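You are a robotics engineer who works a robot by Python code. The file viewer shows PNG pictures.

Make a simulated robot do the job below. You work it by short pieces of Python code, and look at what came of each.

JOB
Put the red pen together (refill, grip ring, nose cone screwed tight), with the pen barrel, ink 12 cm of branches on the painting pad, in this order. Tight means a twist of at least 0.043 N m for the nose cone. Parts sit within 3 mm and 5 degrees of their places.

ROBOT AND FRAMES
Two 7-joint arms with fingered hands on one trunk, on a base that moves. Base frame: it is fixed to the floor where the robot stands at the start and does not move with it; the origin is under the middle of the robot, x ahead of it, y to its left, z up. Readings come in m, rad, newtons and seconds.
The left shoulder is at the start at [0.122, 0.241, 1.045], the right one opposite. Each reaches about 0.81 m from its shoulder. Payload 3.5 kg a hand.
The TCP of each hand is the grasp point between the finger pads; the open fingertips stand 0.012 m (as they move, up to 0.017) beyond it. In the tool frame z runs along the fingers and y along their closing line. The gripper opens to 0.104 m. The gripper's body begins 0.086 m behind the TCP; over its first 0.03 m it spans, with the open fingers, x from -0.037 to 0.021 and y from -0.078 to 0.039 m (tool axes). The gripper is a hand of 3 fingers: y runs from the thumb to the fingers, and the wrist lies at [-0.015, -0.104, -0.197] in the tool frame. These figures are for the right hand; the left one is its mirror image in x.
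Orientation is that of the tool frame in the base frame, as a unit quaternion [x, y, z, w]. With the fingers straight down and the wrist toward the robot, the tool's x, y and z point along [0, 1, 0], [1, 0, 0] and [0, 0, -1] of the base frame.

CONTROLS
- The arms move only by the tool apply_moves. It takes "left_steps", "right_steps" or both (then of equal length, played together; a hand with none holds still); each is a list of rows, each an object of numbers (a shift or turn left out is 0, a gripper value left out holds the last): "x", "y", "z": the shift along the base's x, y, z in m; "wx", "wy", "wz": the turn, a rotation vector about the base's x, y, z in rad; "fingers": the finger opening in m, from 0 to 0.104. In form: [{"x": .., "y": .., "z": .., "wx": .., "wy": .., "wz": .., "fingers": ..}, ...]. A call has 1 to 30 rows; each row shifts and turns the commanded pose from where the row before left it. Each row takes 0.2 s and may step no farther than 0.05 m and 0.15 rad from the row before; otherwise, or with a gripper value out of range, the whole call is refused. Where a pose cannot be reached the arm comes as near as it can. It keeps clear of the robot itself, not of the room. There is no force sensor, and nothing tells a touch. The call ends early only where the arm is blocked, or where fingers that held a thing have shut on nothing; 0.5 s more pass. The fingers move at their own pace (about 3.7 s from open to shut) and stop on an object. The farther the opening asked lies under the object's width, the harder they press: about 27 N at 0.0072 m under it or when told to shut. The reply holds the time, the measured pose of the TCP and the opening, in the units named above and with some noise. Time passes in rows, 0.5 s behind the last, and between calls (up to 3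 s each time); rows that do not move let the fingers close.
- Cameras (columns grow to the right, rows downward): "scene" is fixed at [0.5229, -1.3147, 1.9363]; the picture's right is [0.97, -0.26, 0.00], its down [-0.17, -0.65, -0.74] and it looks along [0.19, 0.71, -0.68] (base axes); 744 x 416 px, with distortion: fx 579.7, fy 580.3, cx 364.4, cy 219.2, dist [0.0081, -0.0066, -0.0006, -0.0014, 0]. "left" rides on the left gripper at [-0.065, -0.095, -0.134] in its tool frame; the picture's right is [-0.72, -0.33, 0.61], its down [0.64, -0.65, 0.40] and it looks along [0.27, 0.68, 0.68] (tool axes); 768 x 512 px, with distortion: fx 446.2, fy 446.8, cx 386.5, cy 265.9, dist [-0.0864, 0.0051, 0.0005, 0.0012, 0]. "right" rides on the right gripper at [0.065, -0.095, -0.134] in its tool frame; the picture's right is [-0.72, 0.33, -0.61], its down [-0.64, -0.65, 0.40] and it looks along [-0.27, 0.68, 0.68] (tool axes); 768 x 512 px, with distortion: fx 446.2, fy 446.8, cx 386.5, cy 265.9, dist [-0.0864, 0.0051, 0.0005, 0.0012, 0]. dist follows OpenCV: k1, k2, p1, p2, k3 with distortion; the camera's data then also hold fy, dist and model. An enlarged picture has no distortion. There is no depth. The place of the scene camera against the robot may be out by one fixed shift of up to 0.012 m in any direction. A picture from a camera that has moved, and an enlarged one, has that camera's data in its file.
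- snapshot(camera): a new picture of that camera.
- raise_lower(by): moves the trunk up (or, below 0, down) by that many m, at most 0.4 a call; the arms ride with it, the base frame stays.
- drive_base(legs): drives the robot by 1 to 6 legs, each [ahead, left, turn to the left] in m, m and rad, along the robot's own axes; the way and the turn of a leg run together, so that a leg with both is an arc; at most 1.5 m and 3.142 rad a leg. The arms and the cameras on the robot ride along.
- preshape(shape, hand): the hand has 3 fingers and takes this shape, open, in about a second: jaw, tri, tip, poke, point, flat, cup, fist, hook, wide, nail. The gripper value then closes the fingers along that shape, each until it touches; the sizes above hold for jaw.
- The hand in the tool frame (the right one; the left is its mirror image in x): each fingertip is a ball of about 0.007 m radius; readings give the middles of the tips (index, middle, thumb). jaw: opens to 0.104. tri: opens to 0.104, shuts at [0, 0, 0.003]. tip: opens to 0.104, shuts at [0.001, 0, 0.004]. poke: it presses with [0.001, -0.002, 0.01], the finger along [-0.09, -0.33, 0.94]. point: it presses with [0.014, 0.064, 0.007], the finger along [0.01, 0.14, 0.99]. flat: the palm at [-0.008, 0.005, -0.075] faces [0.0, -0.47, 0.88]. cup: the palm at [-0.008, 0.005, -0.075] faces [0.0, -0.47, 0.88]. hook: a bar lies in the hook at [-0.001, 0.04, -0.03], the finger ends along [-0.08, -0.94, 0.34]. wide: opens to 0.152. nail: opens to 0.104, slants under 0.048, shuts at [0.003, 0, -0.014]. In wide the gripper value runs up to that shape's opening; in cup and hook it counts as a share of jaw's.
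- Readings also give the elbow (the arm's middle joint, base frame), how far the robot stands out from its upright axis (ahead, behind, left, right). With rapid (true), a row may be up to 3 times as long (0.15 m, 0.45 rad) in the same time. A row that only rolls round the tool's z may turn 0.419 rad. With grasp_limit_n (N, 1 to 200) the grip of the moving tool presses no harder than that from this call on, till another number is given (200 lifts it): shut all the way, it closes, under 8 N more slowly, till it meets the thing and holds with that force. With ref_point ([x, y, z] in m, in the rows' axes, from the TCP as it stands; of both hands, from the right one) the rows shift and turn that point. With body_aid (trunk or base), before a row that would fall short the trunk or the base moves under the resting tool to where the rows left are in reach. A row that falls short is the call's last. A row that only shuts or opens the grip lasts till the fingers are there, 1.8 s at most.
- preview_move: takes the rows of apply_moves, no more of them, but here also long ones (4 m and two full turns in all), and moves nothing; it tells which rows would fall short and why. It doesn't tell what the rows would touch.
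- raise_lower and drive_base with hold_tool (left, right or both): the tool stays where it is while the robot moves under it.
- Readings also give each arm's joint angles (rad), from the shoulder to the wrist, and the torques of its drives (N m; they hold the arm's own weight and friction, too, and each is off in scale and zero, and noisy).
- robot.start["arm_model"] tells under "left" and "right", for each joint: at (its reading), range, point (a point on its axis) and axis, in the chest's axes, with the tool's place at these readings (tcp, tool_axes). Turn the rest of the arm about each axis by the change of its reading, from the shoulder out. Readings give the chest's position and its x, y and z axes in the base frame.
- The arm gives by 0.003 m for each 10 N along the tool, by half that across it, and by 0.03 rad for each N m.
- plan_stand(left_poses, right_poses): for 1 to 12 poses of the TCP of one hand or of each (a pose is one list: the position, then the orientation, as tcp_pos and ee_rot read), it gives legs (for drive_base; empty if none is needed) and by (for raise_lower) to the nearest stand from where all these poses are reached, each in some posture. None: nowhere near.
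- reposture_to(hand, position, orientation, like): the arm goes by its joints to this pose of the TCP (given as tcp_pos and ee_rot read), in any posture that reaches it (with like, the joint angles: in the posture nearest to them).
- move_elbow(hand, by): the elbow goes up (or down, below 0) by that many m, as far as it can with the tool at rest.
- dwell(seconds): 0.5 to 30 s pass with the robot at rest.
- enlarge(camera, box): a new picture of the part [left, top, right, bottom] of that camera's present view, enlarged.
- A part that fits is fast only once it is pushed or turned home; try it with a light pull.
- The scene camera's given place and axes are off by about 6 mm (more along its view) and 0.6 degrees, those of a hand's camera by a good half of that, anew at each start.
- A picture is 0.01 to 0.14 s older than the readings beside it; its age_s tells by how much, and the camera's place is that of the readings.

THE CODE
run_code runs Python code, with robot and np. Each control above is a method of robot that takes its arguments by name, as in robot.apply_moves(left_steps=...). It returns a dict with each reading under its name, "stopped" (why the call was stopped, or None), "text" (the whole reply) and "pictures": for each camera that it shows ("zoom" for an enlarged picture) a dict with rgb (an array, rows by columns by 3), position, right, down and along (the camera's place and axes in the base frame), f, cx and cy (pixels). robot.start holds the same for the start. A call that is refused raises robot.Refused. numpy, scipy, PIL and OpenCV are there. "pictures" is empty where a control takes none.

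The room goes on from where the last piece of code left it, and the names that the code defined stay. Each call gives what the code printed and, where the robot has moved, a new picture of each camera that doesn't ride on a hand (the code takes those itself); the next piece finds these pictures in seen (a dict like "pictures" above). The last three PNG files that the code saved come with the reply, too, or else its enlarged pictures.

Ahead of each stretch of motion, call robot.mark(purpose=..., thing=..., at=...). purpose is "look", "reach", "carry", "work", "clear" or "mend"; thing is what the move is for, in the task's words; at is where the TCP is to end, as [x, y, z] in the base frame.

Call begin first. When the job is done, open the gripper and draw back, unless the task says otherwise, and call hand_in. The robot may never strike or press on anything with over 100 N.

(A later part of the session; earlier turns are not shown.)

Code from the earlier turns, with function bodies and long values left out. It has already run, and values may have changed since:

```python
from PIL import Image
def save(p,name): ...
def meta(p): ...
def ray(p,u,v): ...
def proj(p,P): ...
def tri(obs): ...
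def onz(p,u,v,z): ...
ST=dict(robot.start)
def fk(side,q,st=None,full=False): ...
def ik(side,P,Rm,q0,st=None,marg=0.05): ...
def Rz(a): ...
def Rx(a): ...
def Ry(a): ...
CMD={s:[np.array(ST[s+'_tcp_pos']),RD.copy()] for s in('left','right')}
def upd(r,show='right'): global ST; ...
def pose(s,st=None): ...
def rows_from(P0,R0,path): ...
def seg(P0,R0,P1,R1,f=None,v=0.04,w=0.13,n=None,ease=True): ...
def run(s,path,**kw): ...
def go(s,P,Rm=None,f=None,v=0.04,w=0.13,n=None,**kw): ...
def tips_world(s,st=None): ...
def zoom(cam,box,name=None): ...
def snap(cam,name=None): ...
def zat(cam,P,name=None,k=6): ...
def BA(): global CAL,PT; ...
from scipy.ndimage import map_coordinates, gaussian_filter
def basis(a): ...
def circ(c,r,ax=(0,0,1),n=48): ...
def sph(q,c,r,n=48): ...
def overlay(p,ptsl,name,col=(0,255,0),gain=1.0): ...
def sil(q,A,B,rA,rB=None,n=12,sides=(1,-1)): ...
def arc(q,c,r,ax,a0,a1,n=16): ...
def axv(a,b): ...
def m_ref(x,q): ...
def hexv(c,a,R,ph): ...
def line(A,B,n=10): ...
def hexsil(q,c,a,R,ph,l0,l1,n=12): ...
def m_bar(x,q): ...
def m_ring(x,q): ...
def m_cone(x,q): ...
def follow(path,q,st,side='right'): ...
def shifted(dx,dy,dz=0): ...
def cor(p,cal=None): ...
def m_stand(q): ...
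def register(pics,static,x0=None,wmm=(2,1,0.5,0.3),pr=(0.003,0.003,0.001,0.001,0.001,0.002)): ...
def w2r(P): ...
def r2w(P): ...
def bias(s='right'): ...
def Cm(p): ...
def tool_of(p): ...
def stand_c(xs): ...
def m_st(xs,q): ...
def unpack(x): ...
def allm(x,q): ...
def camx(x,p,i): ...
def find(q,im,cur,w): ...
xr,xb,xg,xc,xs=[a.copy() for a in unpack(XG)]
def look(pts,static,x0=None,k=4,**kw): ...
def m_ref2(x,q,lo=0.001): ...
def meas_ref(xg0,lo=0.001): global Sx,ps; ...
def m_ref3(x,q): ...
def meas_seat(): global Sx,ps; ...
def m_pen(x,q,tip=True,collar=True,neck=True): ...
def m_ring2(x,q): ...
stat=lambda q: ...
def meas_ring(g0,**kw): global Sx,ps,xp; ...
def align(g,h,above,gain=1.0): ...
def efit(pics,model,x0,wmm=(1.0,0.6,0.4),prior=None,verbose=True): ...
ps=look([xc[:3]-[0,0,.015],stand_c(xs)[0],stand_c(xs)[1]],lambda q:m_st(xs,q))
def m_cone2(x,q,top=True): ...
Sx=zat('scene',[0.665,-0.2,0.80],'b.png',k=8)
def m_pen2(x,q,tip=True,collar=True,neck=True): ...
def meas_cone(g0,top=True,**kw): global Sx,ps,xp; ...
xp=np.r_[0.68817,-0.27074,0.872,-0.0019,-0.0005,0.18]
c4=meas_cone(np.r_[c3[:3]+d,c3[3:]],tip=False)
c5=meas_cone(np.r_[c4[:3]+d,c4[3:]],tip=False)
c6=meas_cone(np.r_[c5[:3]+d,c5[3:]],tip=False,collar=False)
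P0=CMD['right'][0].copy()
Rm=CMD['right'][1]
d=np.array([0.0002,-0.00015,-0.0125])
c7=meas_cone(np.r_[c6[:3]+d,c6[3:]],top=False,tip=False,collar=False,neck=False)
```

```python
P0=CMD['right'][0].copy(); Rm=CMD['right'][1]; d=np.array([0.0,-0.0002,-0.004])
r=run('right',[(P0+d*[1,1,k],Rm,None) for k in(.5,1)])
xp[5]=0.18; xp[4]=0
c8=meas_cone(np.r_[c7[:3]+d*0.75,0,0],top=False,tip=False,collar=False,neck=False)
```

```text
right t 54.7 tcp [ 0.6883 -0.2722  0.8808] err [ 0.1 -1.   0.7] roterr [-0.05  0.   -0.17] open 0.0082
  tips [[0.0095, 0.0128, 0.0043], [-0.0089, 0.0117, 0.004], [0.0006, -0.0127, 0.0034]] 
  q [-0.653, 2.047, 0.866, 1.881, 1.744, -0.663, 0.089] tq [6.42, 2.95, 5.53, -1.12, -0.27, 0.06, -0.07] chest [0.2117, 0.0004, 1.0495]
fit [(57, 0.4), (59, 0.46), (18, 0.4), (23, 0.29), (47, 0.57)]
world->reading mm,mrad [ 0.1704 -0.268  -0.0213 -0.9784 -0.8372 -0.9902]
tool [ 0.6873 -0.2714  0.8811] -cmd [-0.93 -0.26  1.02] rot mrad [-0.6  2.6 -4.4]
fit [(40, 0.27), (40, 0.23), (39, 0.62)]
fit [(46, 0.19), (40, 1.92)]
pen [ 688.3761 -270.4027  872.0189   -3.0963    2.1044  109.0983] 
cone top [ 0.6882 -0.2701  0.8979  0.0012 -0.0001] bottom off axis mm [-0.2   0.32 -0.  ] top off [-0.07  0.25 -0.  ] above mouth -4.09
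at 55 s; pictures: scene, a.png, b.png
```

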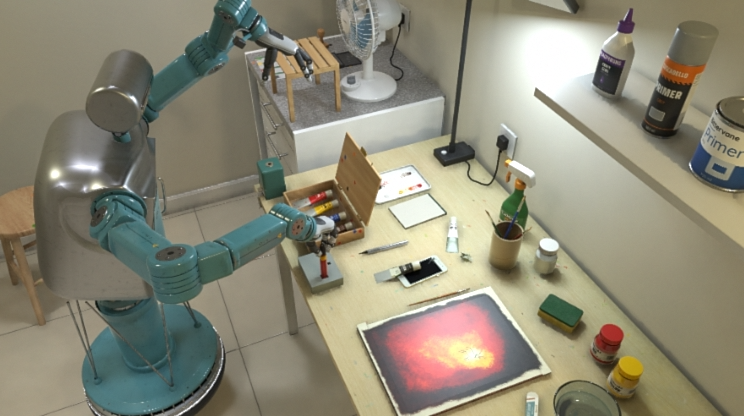

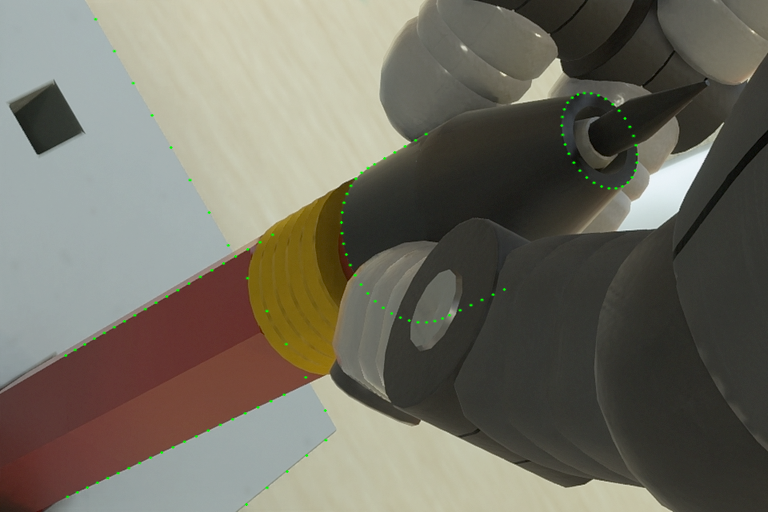

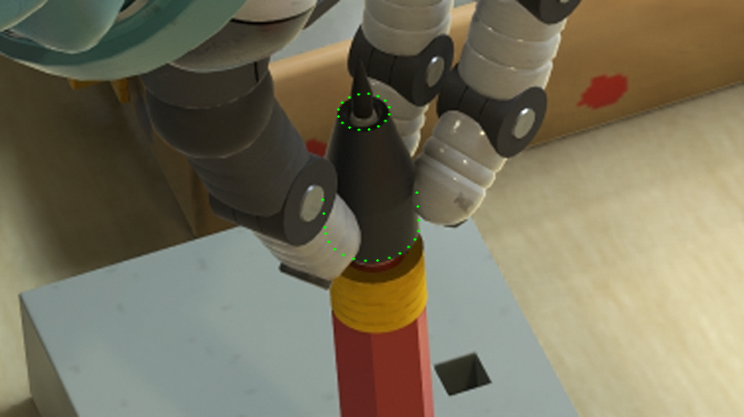

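```python
robot.mark(purpose='work',thing='nose cone',at=[0.688,-0.2707,0.876])
T_,_=tool_of(ps[0]); YAW=35.
AX=CMD['right'][0]+np.r_[(c8[:2]-T_[:2]),0]+[0,-0.0003,0]; AX[2]=0
OFFT=Rz(-YAW)@(CMD['right'][0]-AX-[0,0.0003,0])*[1,1,0]; R00=Rz(-YAW)@CMD['right'][1]
def spose(yaw,z): return AX+Rz(yaw)@OFFT+[0,0,z], Rz(yaw)@R00
def stroke(y0,y1,z0,z1,f=None,step=8.4):
    n=int(np.ceil(abs(y1-y0)/step))+1; wt=np.ones(n); wt[0]=wt[-1]=.5; s=np.cumsum(wt)/wt.sum()
    return [spose(y0+(y1-y0)*k,z0+(z1-z0)*k)+(f,) for k in s]
Z=CMD['right'][0][2]
print(AX,OFFT,ST.get("right joints allow a turn about the tool's z of"))
print(robot.preview_move(right_steps=rows_from(*CMD['right'],stroke(35,-75,Z,Z)))['text'])
print(robot.preview_move(right_steps=rows_from(*CMD['right'],stroke(35,130,Z,Z)))['text'])
r=run('right',stroke(35,-55,Z,Z-0.0005)); YAW=-55; Z-=0.0005
def m_all(x,q):
    a=axv(x[3],x[4]); c=x[:3]; top=c+a*(x[6]+xc[6])
    out=hexsil(q,c-a*xb[7],a,xb[8],x[5],0.008,0.06,n=14)
    out+=[circ(top,xc[4],a,24)]+sil(q,top-a*0.001,top-a*0.016,xc[4]+0.00021,xc[4]+0.00336,n=8)+[arc(q,c+a*x[6],xc[5],a,-70,70,12)]
    out+=[arc(q,c-a*xb[7],xg[4],a,-80,80,16),arc(q,c-a*(xb[7]-xg[5]),xg[4],a,-80,80,16)]
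    return out
def meas_screw(g0):
    global ps,Sx
    cs=stand_c(xs); Sx=zat('scene',[0.69,-0.268,0.86]); x0=np.r_[xb[:5],0.16,g0]
    ps=[zat('right',xb[:3]+[0,0,0.002],k=4)]
    x0s=efit([Sx],m_all,x0,wmm=(2,1.2,.6),prior=[.003,.003,.0001,.02,.002,.05,.002])
    xx=efit(ps,m_all,x0s,wmm=(2.5,1.5,1,.6,.3),prior=[.002,.002,.002,.01,.01,.05,.002])
    print('scene',(x0s*1000).round(2),'\nhand',(xx*1000).round(2))
    overlay(ps[0],m_all(xx,cor(ps[0])),'a.png',gain=1.4); zat('scene',xb[:3]-[0,0,0.025],'b.png',k=9)
    return xx[6]
G=meas_screw(-0.0045)
```

```text
[ 0.6892 -0.2701  0.    ] [-0.0015 -0.0006  0.    ] [2.269, -1.92]
every row is in reach
right fingertips at the last pose, as now bent (base frame): [[0.7, -0.279, 0.876], [0.682, -0.282, 0.876], [0.686, -0.257, 0.876]]
every row is in reach
right fingertips at the last pose, as now bent (base frame): [[0.675, -0.267, 0.876], [0.69, -0.257, 0.876], [0.697, -0.281, 0.876]]
right t 57.5 tcp [ 0.687  -0.2697  0.88  ] err [-0.8 -0.5  0.4] roterr [-0.19  0.12 -0.09] open 0.0102
  tips [[0.0075, 0.0119, 0.0039], [-0.0088, 0.0115, 0.0042], [0.0003, -0.0134, 0.0029]] 
  q [-0.752, 2.492, 0.976, 1.911, 1.279, -1.573, 2.155] tq [8.23, 0.66, 5.25, -1.68, -0.65, -0.36, -0.11] chest [0.2111, -0.0008, 1.0512]
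fit [(86, 0.46)]
fit [(83, 0.24)]
scene [ 687.74 -271.93  871.99   -7.83   -0.41  137.78   -4.64] 
hand [ 688.4  -271.44  872.73   -3.91  -11.31   99.03   -5.05]
at 58 s; pictures: scene, a.png, b.png
```

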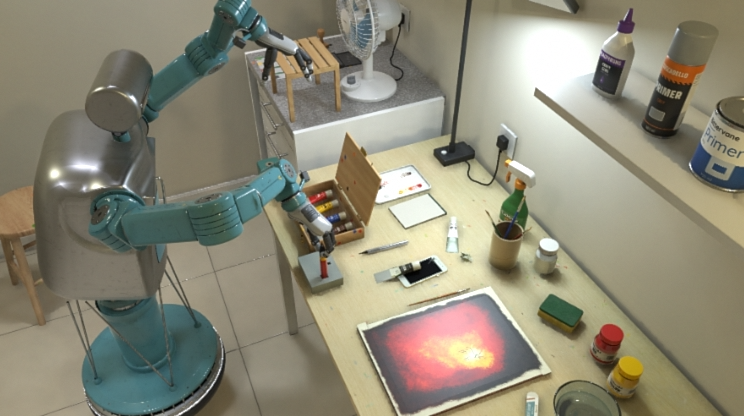

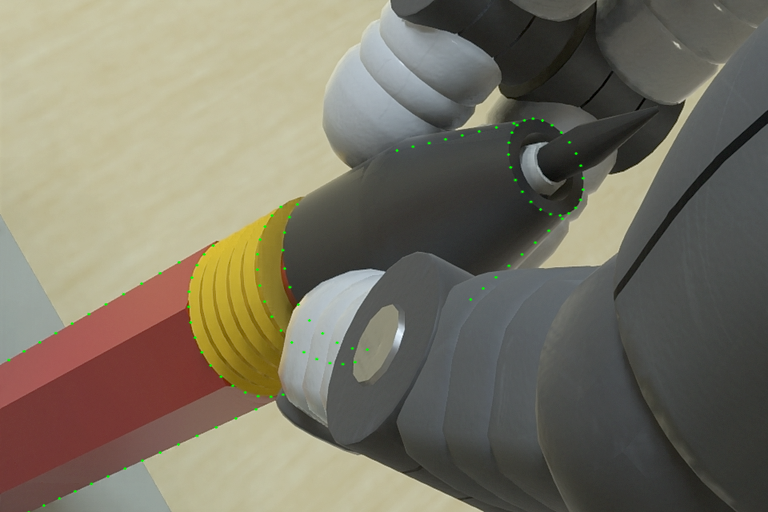

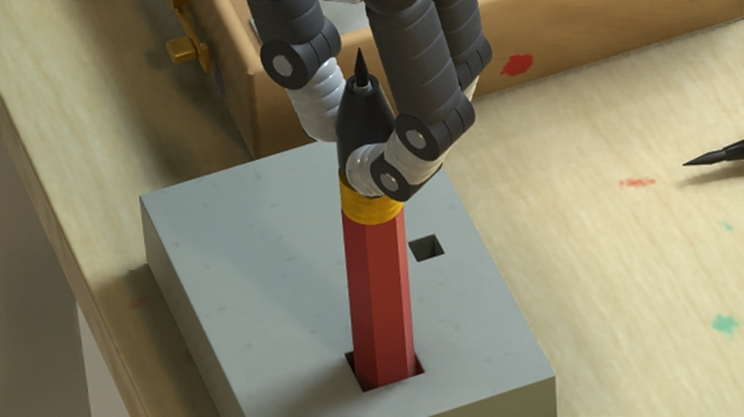

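```python
def cycle(y0,y1,dz,lim=7,lift=0.0008):
    global YAW,Z
    path=[spose(YAW,Z+lift)+(0.023,)]*2+stroke(YAW,y0,Z+lift,Z+lift,0.023)
    r=run('right',path)
    if r.get('stopped'): return r
    r=run('right',[spose(y0,Z+lift)+(0.0,)]*2+stroke(y0,y1,Z+lift*.5,Z-dz,0.0),grasp_limit_n=lim)
    YAW=y1; Z-=dz; return r
r=cycle(120,-60,0.0013)
G=meas_screw(G-0.0013)
```

```text
right t 63.6 tcp [ 0.6917 -0.2715  0.8799] err [ 1.3 -0.3 -0.5] roterr [ 0.01 -0.15  0.16] open 0.024
  tips [[0.0087, 0.019, 0.0036], [-0.0081, 0.0187, 0.0042], [-0.0004, -0.0193, 0.0033]] 
  q [-1.094, 2.496, 1.255, 0.908, 2.491, -1.712, -1.84] tq [11.02, 0.26, 5.12, -1.45, 0.29, -0.43, -0.01] chest [0.2117, -0.0004, 1.0493]
right t 69.8 tcp [ 0.6881 -0.2701  0.8782] err [ 0.2 -1.  -0.1] roterr [-0.18  0.34  0.04] open 0.0085
  tips [[0.0088, 0.0107, 0.0039], [-0.0083, 0.0101, 0.004], [-0.0011, -0.0132, 0.0029]] 
  q [-0.747, 2.534, 0.96, 1.869, 1.333, -1.595, 2.213] tq [8.31, 0.59, 4.93, -1.86, -0.51, -0.45, -0.1] chest [0.2116, -0.0004, 1.0494]
fit [(84, 0.7)]
fit [(80, 0.22)]
scene [ 687.1  -271.43  871.99   -9.32   -0.38  113.12   -5.03] 
hand [ 688.87 -271.    872.93   -4.48   -4.15   75.49   -5.85]
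at 70 s; pictures: scene, a.png, b.png
```

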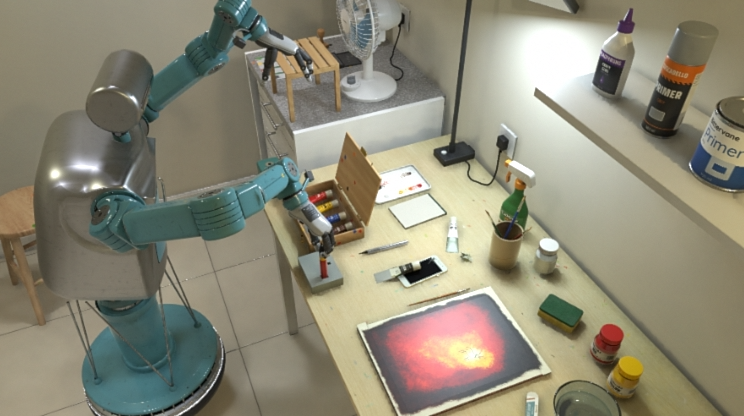

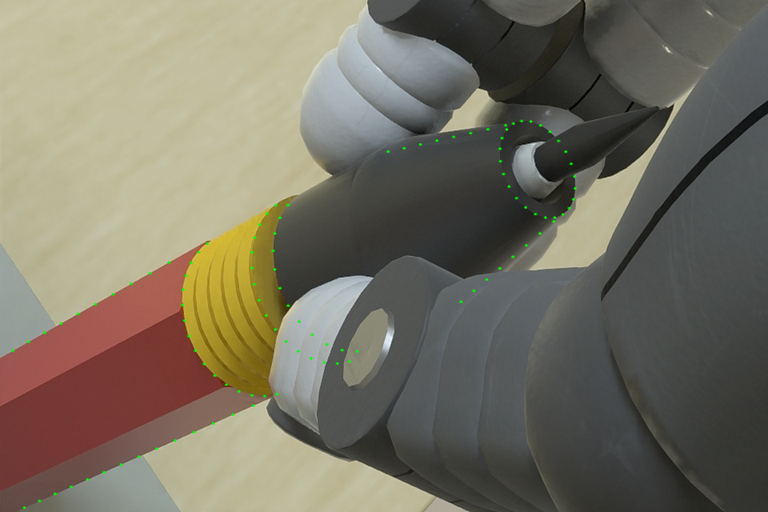

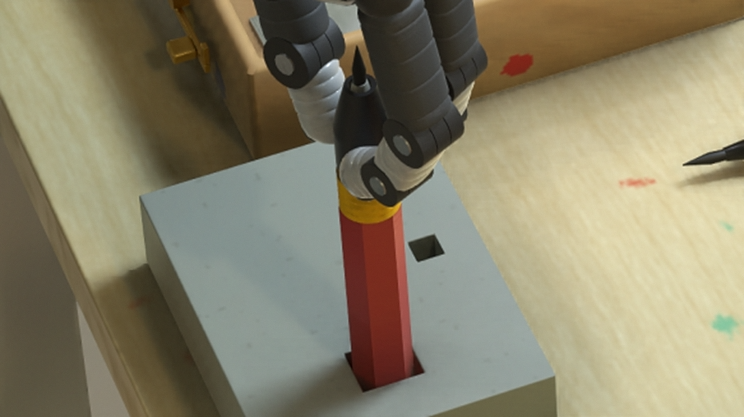

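```python
Z+=0.0005
HIST=[(G,ps[0])]
for i in range(3):
    r=cycle(120,-60,0.0008)
    if r.get('stopped'): break
    Gn=meas_screw(G-0.0008); adv=G-Gn; G=Gn; HIST.append((G,ps[0])); print('ADV',adv)
    if adv<0.0005 or G<-0.0085: break
```

```text
right t 75.1 tcp [ 0.6902 -0.2707  0.8793] err [-0.2  0.5 -0.3] roterr [0.32 0.05 0.05] open 0.0209
  tips [[0.0088, 0.0177, 0.0047], [-0.0089, 0.0192, 0.0037], [0.0, -0.0188, 0.0031]] 
  q [-1.103, 2.494, 1.267, 0.908, 2.485, -1.714, -1.833] tq [10.71, 0.25, 4.75, -1.1, 0.29, -0.41, -0.11] chest [0.2115, -0.0006, 1.0497]
right t 81.1 tcp [ 0.6886 -0.2709  0.8786] err [ 0.7 -1.8  0.6] roterr [ 0.05 -0.55  0.07] open 0.008
  tips [[0.0093, 0.0118, 0.004], [-0.0085, 0.0123, 0.0032], [-0.0015, -0.0116, 0.0034]] 
  q [-0.771, 2.519, 0.993, 1.88, 1.306, -1.621, 2.225] tq [7.82, 0.85, 4.9, -1.49, -0.26, -0.33, -0.02] chest [0.2115, -0.0004, 1.049]
fit [(67, 0.35)]
fit [(77, 0.21)]
scene [ 688.33 -271.44  871.99    1.15   -0.48  105.65   -5.72] 
hand [ 688.86 -269.4   872.14    2.93   -7.57   72.9    -6.54]
ADV 0.0006877730329159651
right t 87.3 tcp [ 0.6897 -0.2705  0.8779] err [-0.7  0.7 -0.9] roterr [-0.05  0.08  0.06] open 0.0238
  tips [[0.0078, 0.018, 0.0038], [-0.0089, 0.0176, 0.0036], [-0.0009, -0.02, 0.0033]] 
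  q [-1.114, 2.496, 1.281, 0.901, 2.47, -1.721, -1.834] tq [11.31, 0.05, 5.0, -1.51, 0.27, -0.42, -0.02] chest [0.2115, -0.0005, 1.0496]
right t 93.5 tcp [ 0.6877 -0.2702  0.8768] err [-0.2 -1.1 -0.4] roterr [ 0.27 -0.02 -0.19] open 0.0086
  tips [[0.0095, 0.0094, 0.0039], [-0.0081, 0.0098, 0.004], [-0.0001, -0.0137, 0.0036]] 
  q [-0.764, 2.524, 0.977, 1.873, 1.319, -1.607, 2.222] tq [8.14, 0.29, 5.21, -1.07, -0.4, -0.34, -0.04] chest [0.2117, -0.0005, 1.0489]
fit [(77, 0.59)]
fit [(58, 0.41)]
scene [ 686.18 -271.    871.99  -19.97    0.14  107.01   -6.58] 
hand [ 686.14 -268.3   873.52  -12.08   -2.46  126.76   -6.6 ]
ADV 6.415289530906781e-05
at 93 s; pictures: scene, a.png, b.png
```

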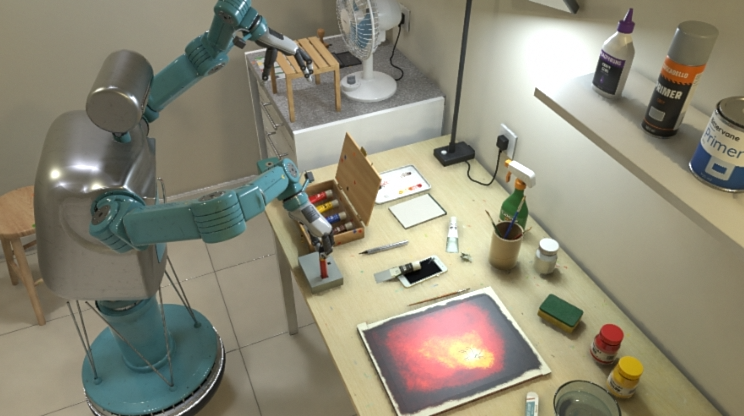

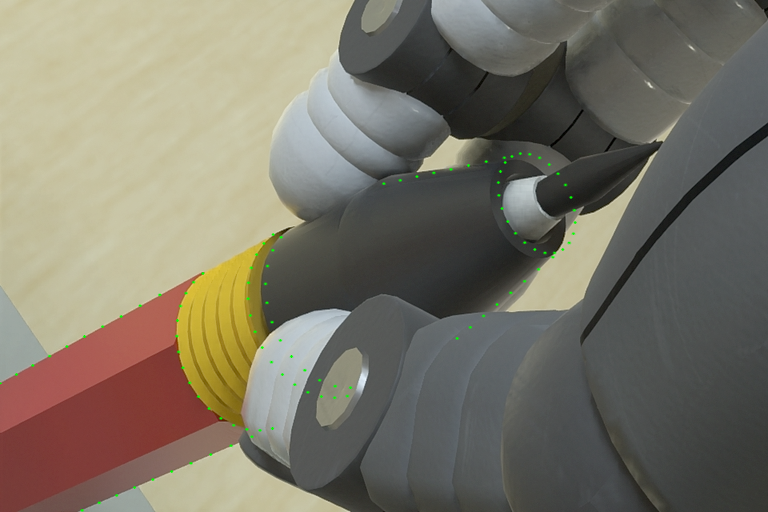

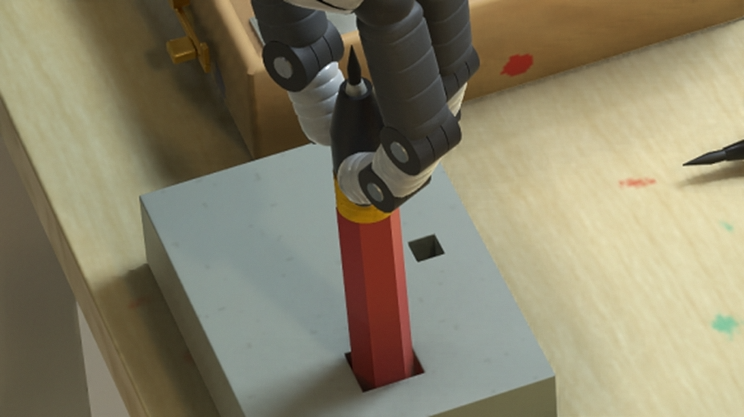

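```python
from scipy.ndimage import distance_transform_edt
def coarse(p,model,x0,rng=0.004):
    q=cor(p); im=gaussian_filter(np.sqrt(p['rgb'].astype(float)+4),(1.2,1.2,0))
    gy,gx=np.gradient(im,axis=0),np.gradient(im,axis=1); U=[];N=[]
    for c in model(x0,q):
        uv=proj(q,c); t=np.gradient(uv,axis=0); t/=np.linalg.norm(t,axis=1)[:,None]; U.append(uv);N.append(t[:,::-1]*[1,-1])
    U=np.vstack(U);N=np.vstack(N); d=(x0[:3]-q['position'])@q['along']; W=int(rng/d*q['f']); best=(-1,0,0); H_,W_=im.shape[:2]
    for du in range(-W,W+1,2 if W>20 else 1):
        for dv in range(-W,W+1,2 if W>20 else 1):
            u=np.clip((U[:,0]+du).round().astype(int),0,W_-1); v=np.clip((U[:,1]+dv).round().astype(int),0,H_-1)
            s=np.minimum(np.linalg.norm(gx[v,u]*N[:,:1]+gy[v,u]*N[:,1:],axis=1),0.6).sum()
            if s>best[0]: best=(s,du,dv)
    x=x0.copy(); x[:3]+=(q['right']*best[1]+q['down']*best[2])*d/q['f']; return best[0],x
def gap_of(p,gs):
    c=max([coarse(p,m_all,np.r_[xb[:3],0,0,0.09,g]) for g in gs],key=lambda a:a[0])[1]
    return efit([p],m_all,c,wmm=(.8,.5,.3),prior=[.002,.002,.002,.02,.02,.05,.002])
def meas_screw(g0):
    global ps
    ps=[zat('right',xb[:3]+[0,0,0.002],k=4)]
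    xx=gap_of(ps[0],[g0-0.0005,g0,g0+0.0007]); print('hand',(xx*1000).round(2))
    overlay(ps[0],m_all(xx,cor(ps[0])),'a.png',gain=1.4); zat('scene',xb[:3]-[0,0,0.025],'b.png',k=9)
    return xx[6]
print(gap_of(HIST[1][1],[-0.0065])[6])
G=meas_screw(-0.0073)
```

```text
fit [(76, 0.18)]
-0.006553906945871051
fit [(57, 0.62)]
hand [ 686.12 -270.28  873.46  -10.97   -1.09   33.69   -7.47]
at 93 s; pictures: a.png, b.png
```

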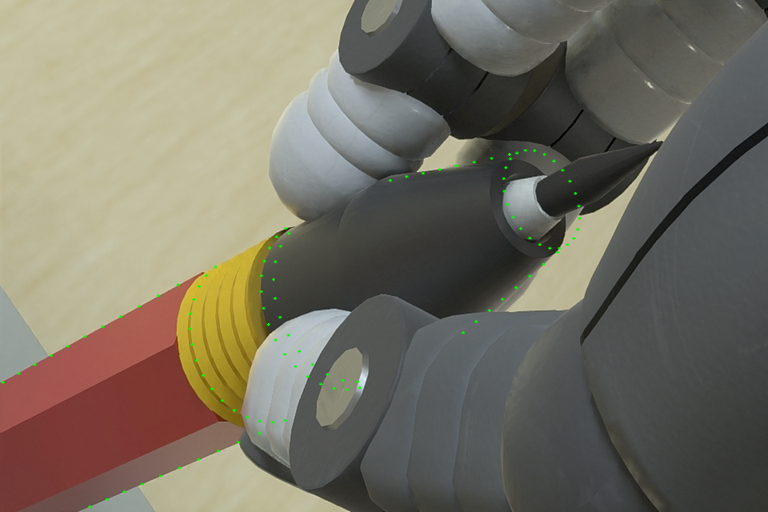

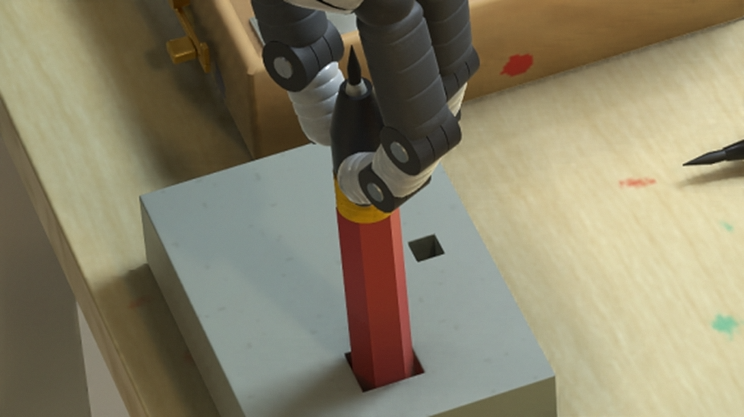

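```python
def white_len(p,seed,name=None):
    q=cor(p); top=np.r_[xb[:2],0.895]; d=proj(q,top+[0,0,.001])-proj(q,top); sc=np.linalg.norm(d); d/=sc; n=d[::-1]*[1,-1]
    g=gaussian_filter(p['rgb'].astype(float).mean(2),0.7); s=np.arange(-60,60,.1); A=[];B=[]
    for o in np.arange(-14,15,1.):
        pts=np.array(seed)+n*o+np.outer(s,d); v=map_coordinates(g,[pts[:,1],pts[:,0]],order=1); i0=len(s)//2; gr=np.gradient(gaussian_filter(v,5))
        A.append(s[:i0][gr[:i0].argmax()]); B.append(s[i0:][gr[i0:].argmin()])
    o=np.arange(-14,15,1.); a=np.polyval(np.polyfit(o,A,2),o).min(); b=np.polyval(np.polyfit(o,B,2),o).min()
    return round((b-a)/sc,2)
def seed_of(p):
    q=cor(p); u,v=proj(q,np.r_[xb[:2],0.896]); g=gaussian_filter(p['rgb'].astype(float).min(2),4); k=g-gaussian_filter(g,22)
    yy,xx=np.mgrid[:512,:768]; k[(xx-u)**2+(yy-v)**2>45**2]=-999; lab=(k>k.max()*.5)
    from scipy.ndimage import label
    L,_=label(lab); m=L==L.flat[k.argmax()]; return xx[m].mean(),yy[m].mean()
for g,p in HIST: print(np.round(seed_of(p)),white_len(p,seed_of(p)))
r=cycle(120,-60,0.0008)
p=zat('right',xb[:3]+[0,0,0.002],'a.png',k=4); HIST.append((None,p)); print(np.round(seed_of(p)),white_len(p,seed_of(p)))
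zat('scene',xb[:3]-[0,0,0.025],'b.png',k=9)
```

```text
[526. 161.] 2.85
[507. 162.] 3.5
[522. 195.] 3.92
right t 99.7 tcp [ 0.6898 -0.2709  0.8751] err [-0.6  0.3 -2.9] roterr [0.04 0.21 0.28] open 0.0232
  tips [[0.0081, 0.0181, 0.0047], [-0.0093, 0.0187, 0.0043], [0.0001, -0.0199, 0.003]] 
  q [-1.117, 2.498, 1.278, 0.904, 2.471, -1.714, -1.836] tq [11.33, -0.03, 4.68, -1.67, 0.32, -0.38, -0.06] chest [0.2123, -0.0001, 1.0499]
right t 105.9 tcp [ 0.6881 -0.2695  0.8745] err [ 0.2 -0.4 -1.9] roterr [-0.12  0.11 -0.09] open 0.0089
  tips [[0.0094, 0.0127, 0.0032], [-0.0093, 0.0116, 0.0037], [-0.0006, -0.0124, 0.0026]] 
  q [-0.77, 2.532, 0.97, 1.871, 1.318, -1.602, 2.227] tq [8.92, 0.22, 5.25, -1.33, -0.48, -0.22, -0.08] chest [0.2123, 0.0, 1.0497]
[505. 158.] 4.94
at 106 s; pictures: scene, a.png, b.png
```

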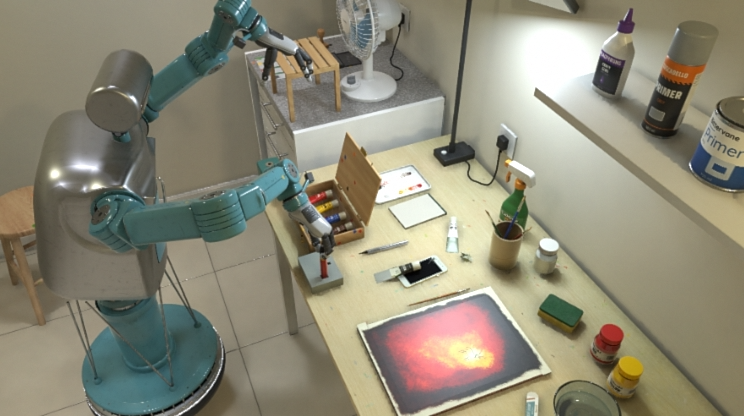

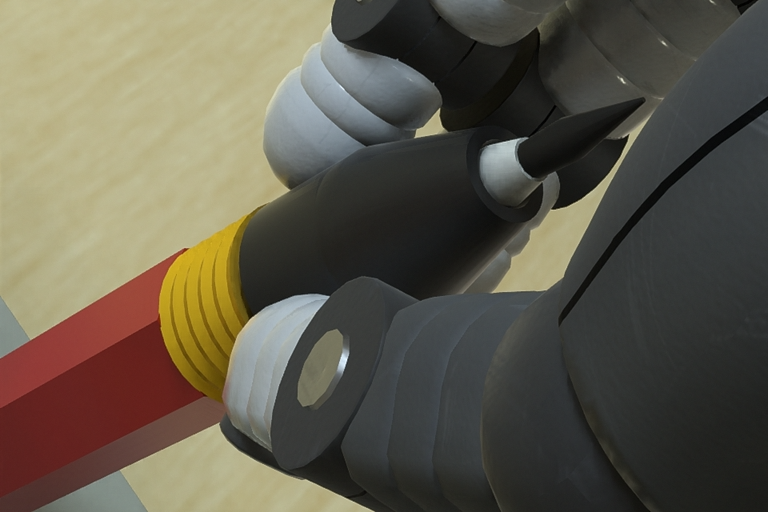

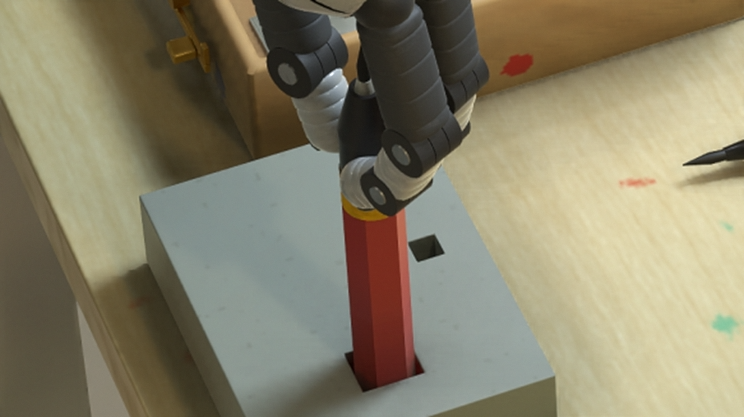

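```python
print(gap_of(HIST[-1][1],[-0.0078,-0.0083])*1000)
Z+=0.002
r=cycle(120,-60,0.0006)
p=zat('right',xb[:3]+[0,0,0.002],'a.png',k=4); HIST.append((None,p)); print(np.round(seed_of(p)),white_len(p,seed_of(p)))
print(gap_of(p,[-0.0085,-0.009])*1000)
zat('scene',xb[:3]-[0,0,0.025],'b.png',k=9); zat('right',[xb[0],xb[1],0.80],'c.png',k=4)
```

```text
fit [(66, 0.27)]
[ 689.4212 -269.2817  871.595     3.6545   -3.5739   95.6672   -7.8555]
right t 111.4 tcp [ 0.6887 -0.2708  0.8759] err [-1.7  0.4 -3.3] roterr [0.06 0.1  0.06] open 0.0205
  tips [[0.0092, 0.0182, 0.0044], [-0.0089, 0.0182, 0.0038], [0.0, -0.0187, 0.003]] 
  q [-1.103, 2.496, 1.243, 0.909, 2.496, -1.703, -1.845] tq [11.51, 0.55, 5.2, -1.28, 0.31, -0.39, -0.02] chest [0.2106, 0.0, 1.0508]
right t 117.4 tcp [ 0.6884 -0.2685  0.876 ] err [ 0.5  0.6 -1.8] roterr [ 0.08 -0.19  0.06] open 0.0087
  tips [[0.0092, 0.0121, 0.0038], [-0.0091, 0.0121, 0.0038], [0.0, -0.0118, 0.0027]] 
  q [-0.775, 2.519, 0.993, 1.878, 1.307, -1.62, 2.224] tq [9.32, 0.39, 5.77, -2.34, -0.63, -0.53, -0.06] chest [0.2128, -0.0008, 1.0484]
[521. 170.] 4.77
fit [(73, 0.41)]
[ 687.7421 -269.4021  874.0216   -2.6038  -11.1838  108.5602   -8.9126]
at 117 s; pictures: scene, a.png, b.png, c.png
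```

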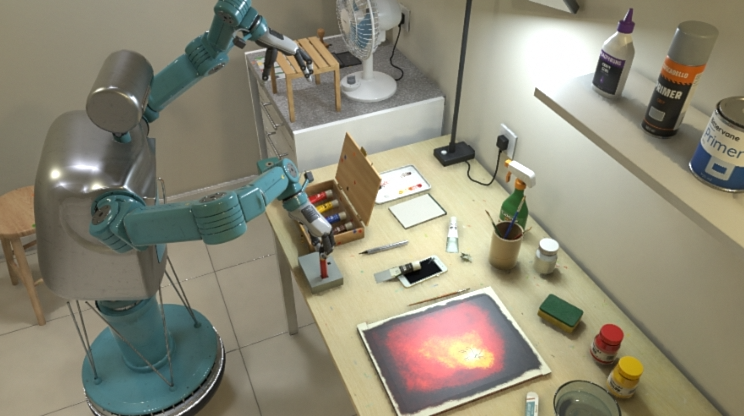

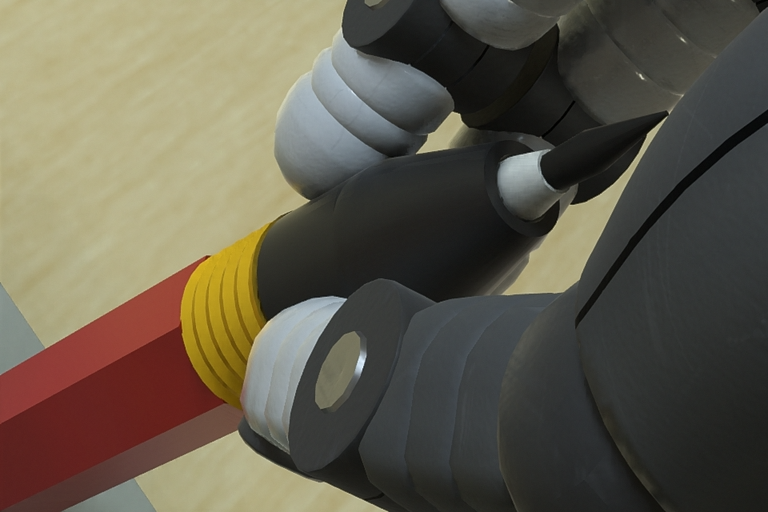

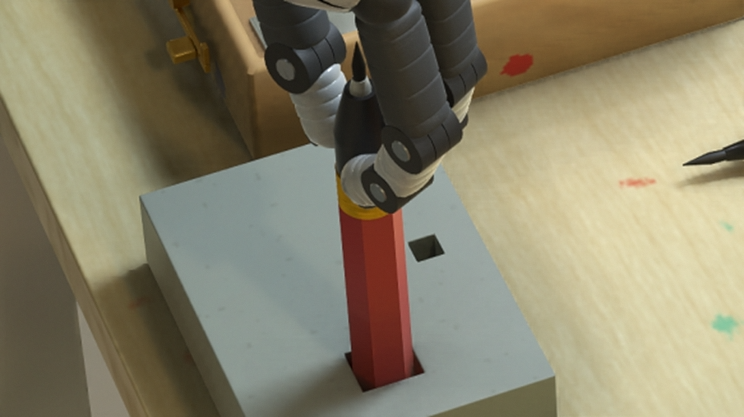

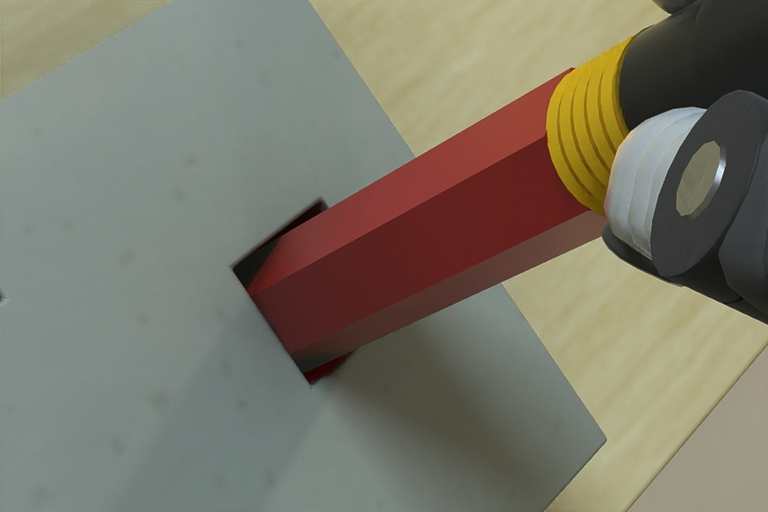

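```python
BOX=[318,290,478,396]
def tool_pic(name=None):
    p=zoom('right',BOX)
    if name: Image.fromarray(np.clip(255*(p['rgb']/255.)**0.6,0,255).astype(np.uint8)).save(name)
    return p
r=run('right',[spose(YAW,Z+.0008)+(0.023,)]*2+stroke(YAW,120,Z+.0008,Z+.0008,0.023))
r=run('right',[spose(120,Z+.0008)+(0.0,)]*2+stroke(120,60,Z+.0006,Z,0.0),grasp_limit_n=7); YAW=60
TP=[tool_pic('a.png')]
r=run('right',stroke(60,10,Z,Z-.0003,0.0)); YAW=10; Z-=.0003
TP.append(tool_pic('b.png'))
zat('scene',xb[:3]-[0,0,0.025],'c.png',k=9)
```

```text
right t 123.6 tcp [ 0.6887 -0.2702  0.8752] err [-1.7  1.  -3.4] roterr [ 0.34 -0.05 -0.2 ] open 0.0199
  tips [[0.0086, 0.0175, 0.0034], [-0.0091, 0.0192, 0.0036], [-0.0008, -0.0185, 0.0026]] 
  q [-1.107, 2.487, 1.265, 0.918, 2.484, -1.703, -1.834] tq [10.95, 0.14, 5.41, -1.07, 0.36, -0.32, -0.06] chest [0.2126, -0.0009, 1.0488]
right t 126.8 tcp [ 0.6903 -0.2706  0.8751] err [ 1.4  1.1 -2.7] roterr [-0.19  0.21  0.21] open 0.0082
  tips [[0.0096, 0.0118, 0.0036], [-0.0086, 0.0127, 0.0042], [-0.0003, -0.0122, 0.0027]] 
  q [-0.848, 2.084, 1.052, 1.641, 2.231, -0.852, -0.737] tq [8.79, 1.37, 7.01, -0.74, 0.22, 0.19, -0.03] chest [0.2126, -0.0009, 1.0488]
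right t 128.7 tcp [ 0.6878 -0.2711  0.8757] err [ 0.1 -0.1 -1.8] roterr [-0.19 -0.33 -0.1 ] open 0.0078
  tips [[0.0101, 0.0119, 0.0043], [-0.0087, 0.0113, 0.0043], [-0.0007, -0.0117, 0.0023]] 
  q [-0.56, 2.119, 0.756, 2.049, 1.199, -0.77, 1.011] tq [7.39, 2.62, 6.88, -1.67, -0.41, 0.06, -0.08] chest [0.2126, -0.0009, 1.0488]
at 129 s; pictures: scene, a.png, b.png, c.png
```

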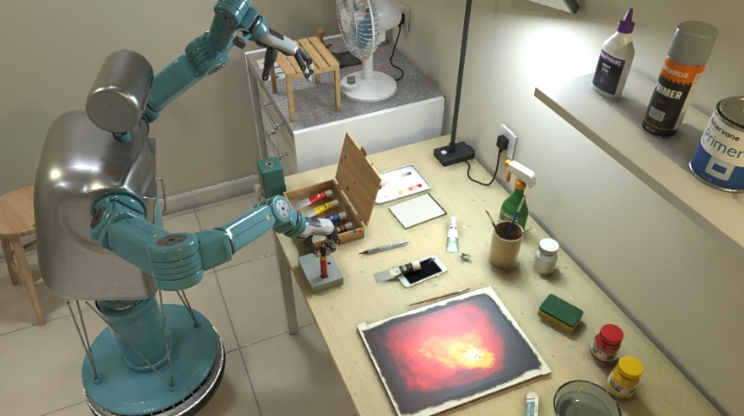

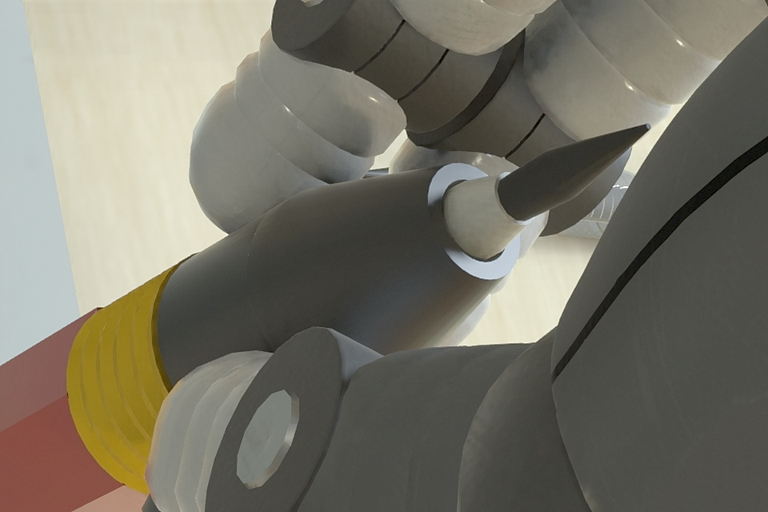

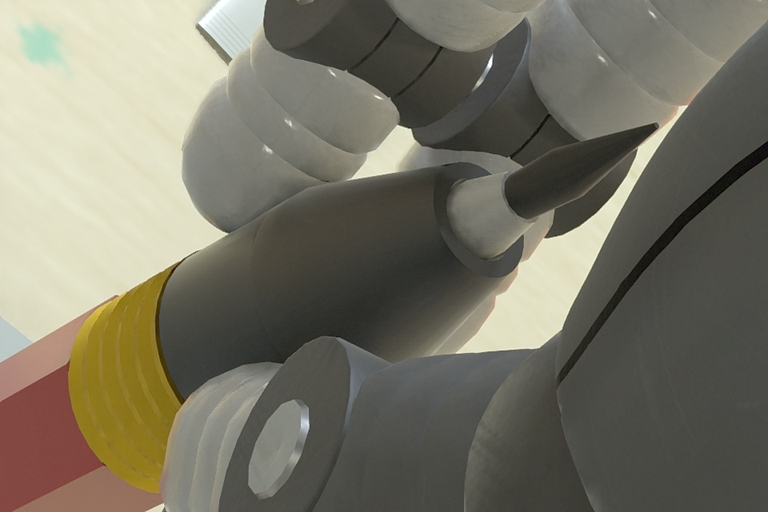

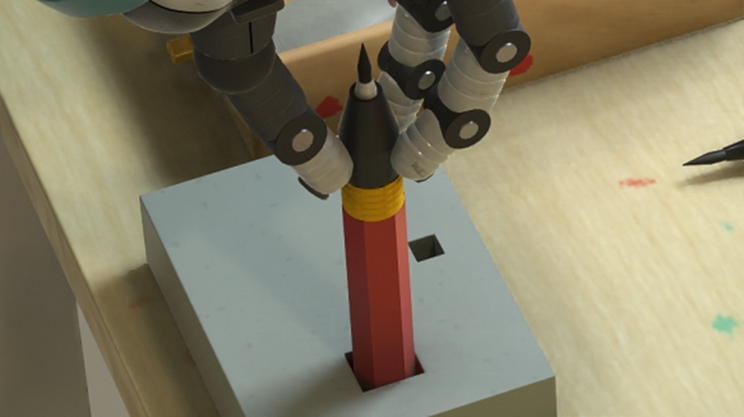

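```python
r=run('right',stroke(10,-25,Z,Z-.0001,0.0,step=6)); YAW=-25; Z-=.0001
TP.append(tool_pic('a.png'))
zat('scene',xb[:3]-[0,0,0.025],'b.png',k=9)
def hp(p):
    g=np.log(p['rgb'].astype(float).mean(2)+3); h=gaussian_filter(g,1.6)-gaussian_filter(g,9); return np.clip(128+h*2500,0,255).astype(np.uint8)[130:420,140:540]
Image.fromarray(np.hstack([hp(p) for p in TP])).save('c.png')
```

```text
right t 130.6 tcp [ 0.6868 -0.27    0.8742] err [-0.7 -0.  -3.2] roterr [-0.06 -0.01  0.16] open 0.0076
  tips [[0.009, 0.0116, 0.0041], [-0.0104, 0.0121, 0.0044], [-0.0007, -0.0117, 0.0023]] 
  q [-0.6, 2.337, 0.805, 2.079, 1.112, -1.192, 1.773] tq [7.96, 1.57, 5.83, -1.77, -0.8, -0.35, -0.03] chest [0.2126, -0.001, 1.0488]
at 131 s; pictures: scene, a.png, b.png, c.png
```

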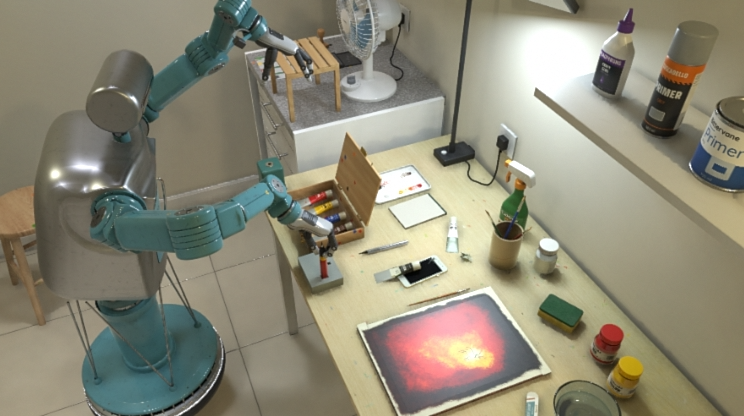

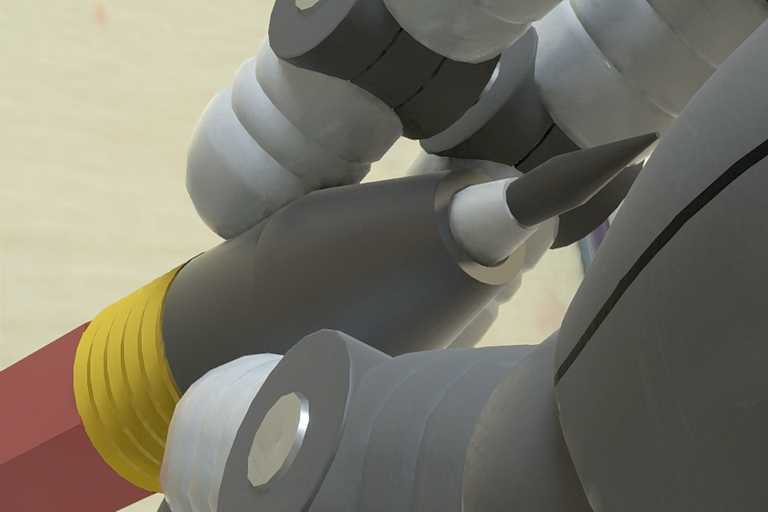

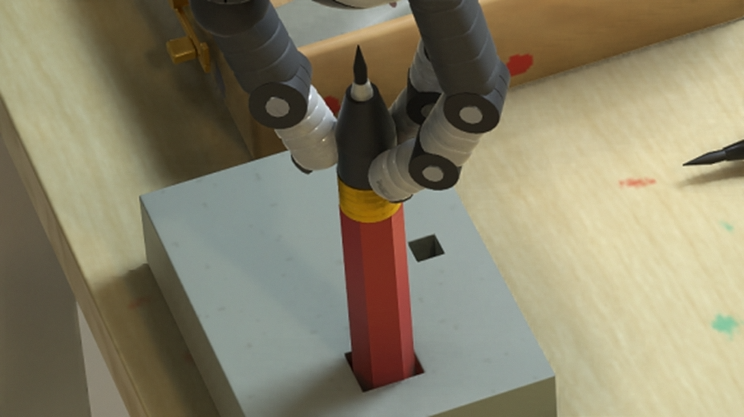

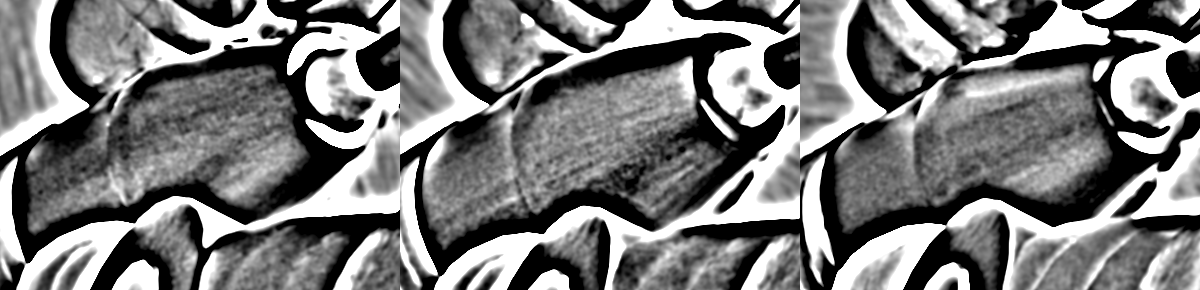

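```python
r=run('right',stroke(-25,-65,Z,Z-.0001,0.0,step=7)); YAW=-65; Z-=.0001
TP.append(tool_pic('a.png'))
zat('scene',xb[:3]-[0,0,0.025],'b.png',k=9)
def unwrap(p,xx):
    q=cor(p); a=axv(*xx[3:5]); top=xx[:3]+a*(xx[6]+xc[6]); g=gaussian_filter(np.log(p['rgb'].astype(float).mean(2)+3),0.6); rows=[]
    for h in np.linspace(0.003,0.0165,80):
        uv=proj(q,arc(q,top-a*h,xc[4]+(xc[5]-xc[4])*h/0.0185,a,-60,60,241)); rows.append(map_coordinates(g,[uv[:,1],uv[:,0]],order=1))
    U=np.array(rows); return gaussian_filter(U,(4,1))-gaussian_filter(U,(4,8))
XX=[gap_of(p,[-0.0085,-0.009]) for p in TP]
for xx in XX: print((xx*1000).round(2))
UW=[unwrap(p,xx) for p,xx in zip(TP,XX)]
def shift(U,V):
    U=np.clip(U,-.015,.015);V=np.clip(V,-.015,.015); c=[]
    for s in range(-130,131):
        a=U[:,max(0,s):241+min(0,s)]; b=V[:,max(0,-s):241+min(0,-s)]; c.append((a*b).mean()/a.std()/b.std())
    c=np.array(c); o=[i for i in np.argsort(-c) if 0<i<260 and c[i]>=c[i-1] and c[i]>=c[i+1]][:3]; return [(float((i-130)/2),round(float(c[i]),2)) for i in o]
for i in range(len(UW)-1): print(shift(UW[i],UW[i+1]))
Image.fromarray(np.clip(128+np.vstack(UW)*7000,0,255).astype(np.uint8)).resize((723,640)).save('c.png')
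```

```text
right t 132.5 tcp [ 0.688  -0.2685  0.876 ] err [ 0.   0.5 -1.3] roterr [ 0.08  0.02 -0.03] open 0.0084
  tips [[0.0083, 0.0088, 0.0035], [-0.0093, 0.0142, 0.005], [0.0022, -0.011, 0.0036]] 
  q [-0.792, 2.553, 0.998, 1.829, 1.351, -1.656, 2.278] tq [9.48, 0.33, 5.43, -1.52, -0.54, -0.62, -0.08] chest [0.2108, -0.0001, 1.0504]
fit [(58, 0.64)]
fit [(63, 0.67)]
fit [(56, 0.31)]
fit [(32, 0.49)]
[ 686.35 -270.68  875.22   11.37   19.61   95.88   -9.73]
[ 686.76 -270.28  873.5    13.14    1.9    97.59   -9.55]
[ 686.43 -270.11  873.35    4.74  -12.11   90.     -9.3 ]
[ 684.98 -271.69  871.39   -8.48  -17.1    90.     -8.78]
[(-8.0, 0.32), (-42.0, 0.26), (-32.5, 0.14)]
[(36.5, 0.2), (23.5, 0.19), (6.5, 0.19)]
[(57.5, 0.18), (49.0, 0.13), (-33.0, 0.13)]
at 132 s; pictures: scene, a.png, b.png, c.png
```

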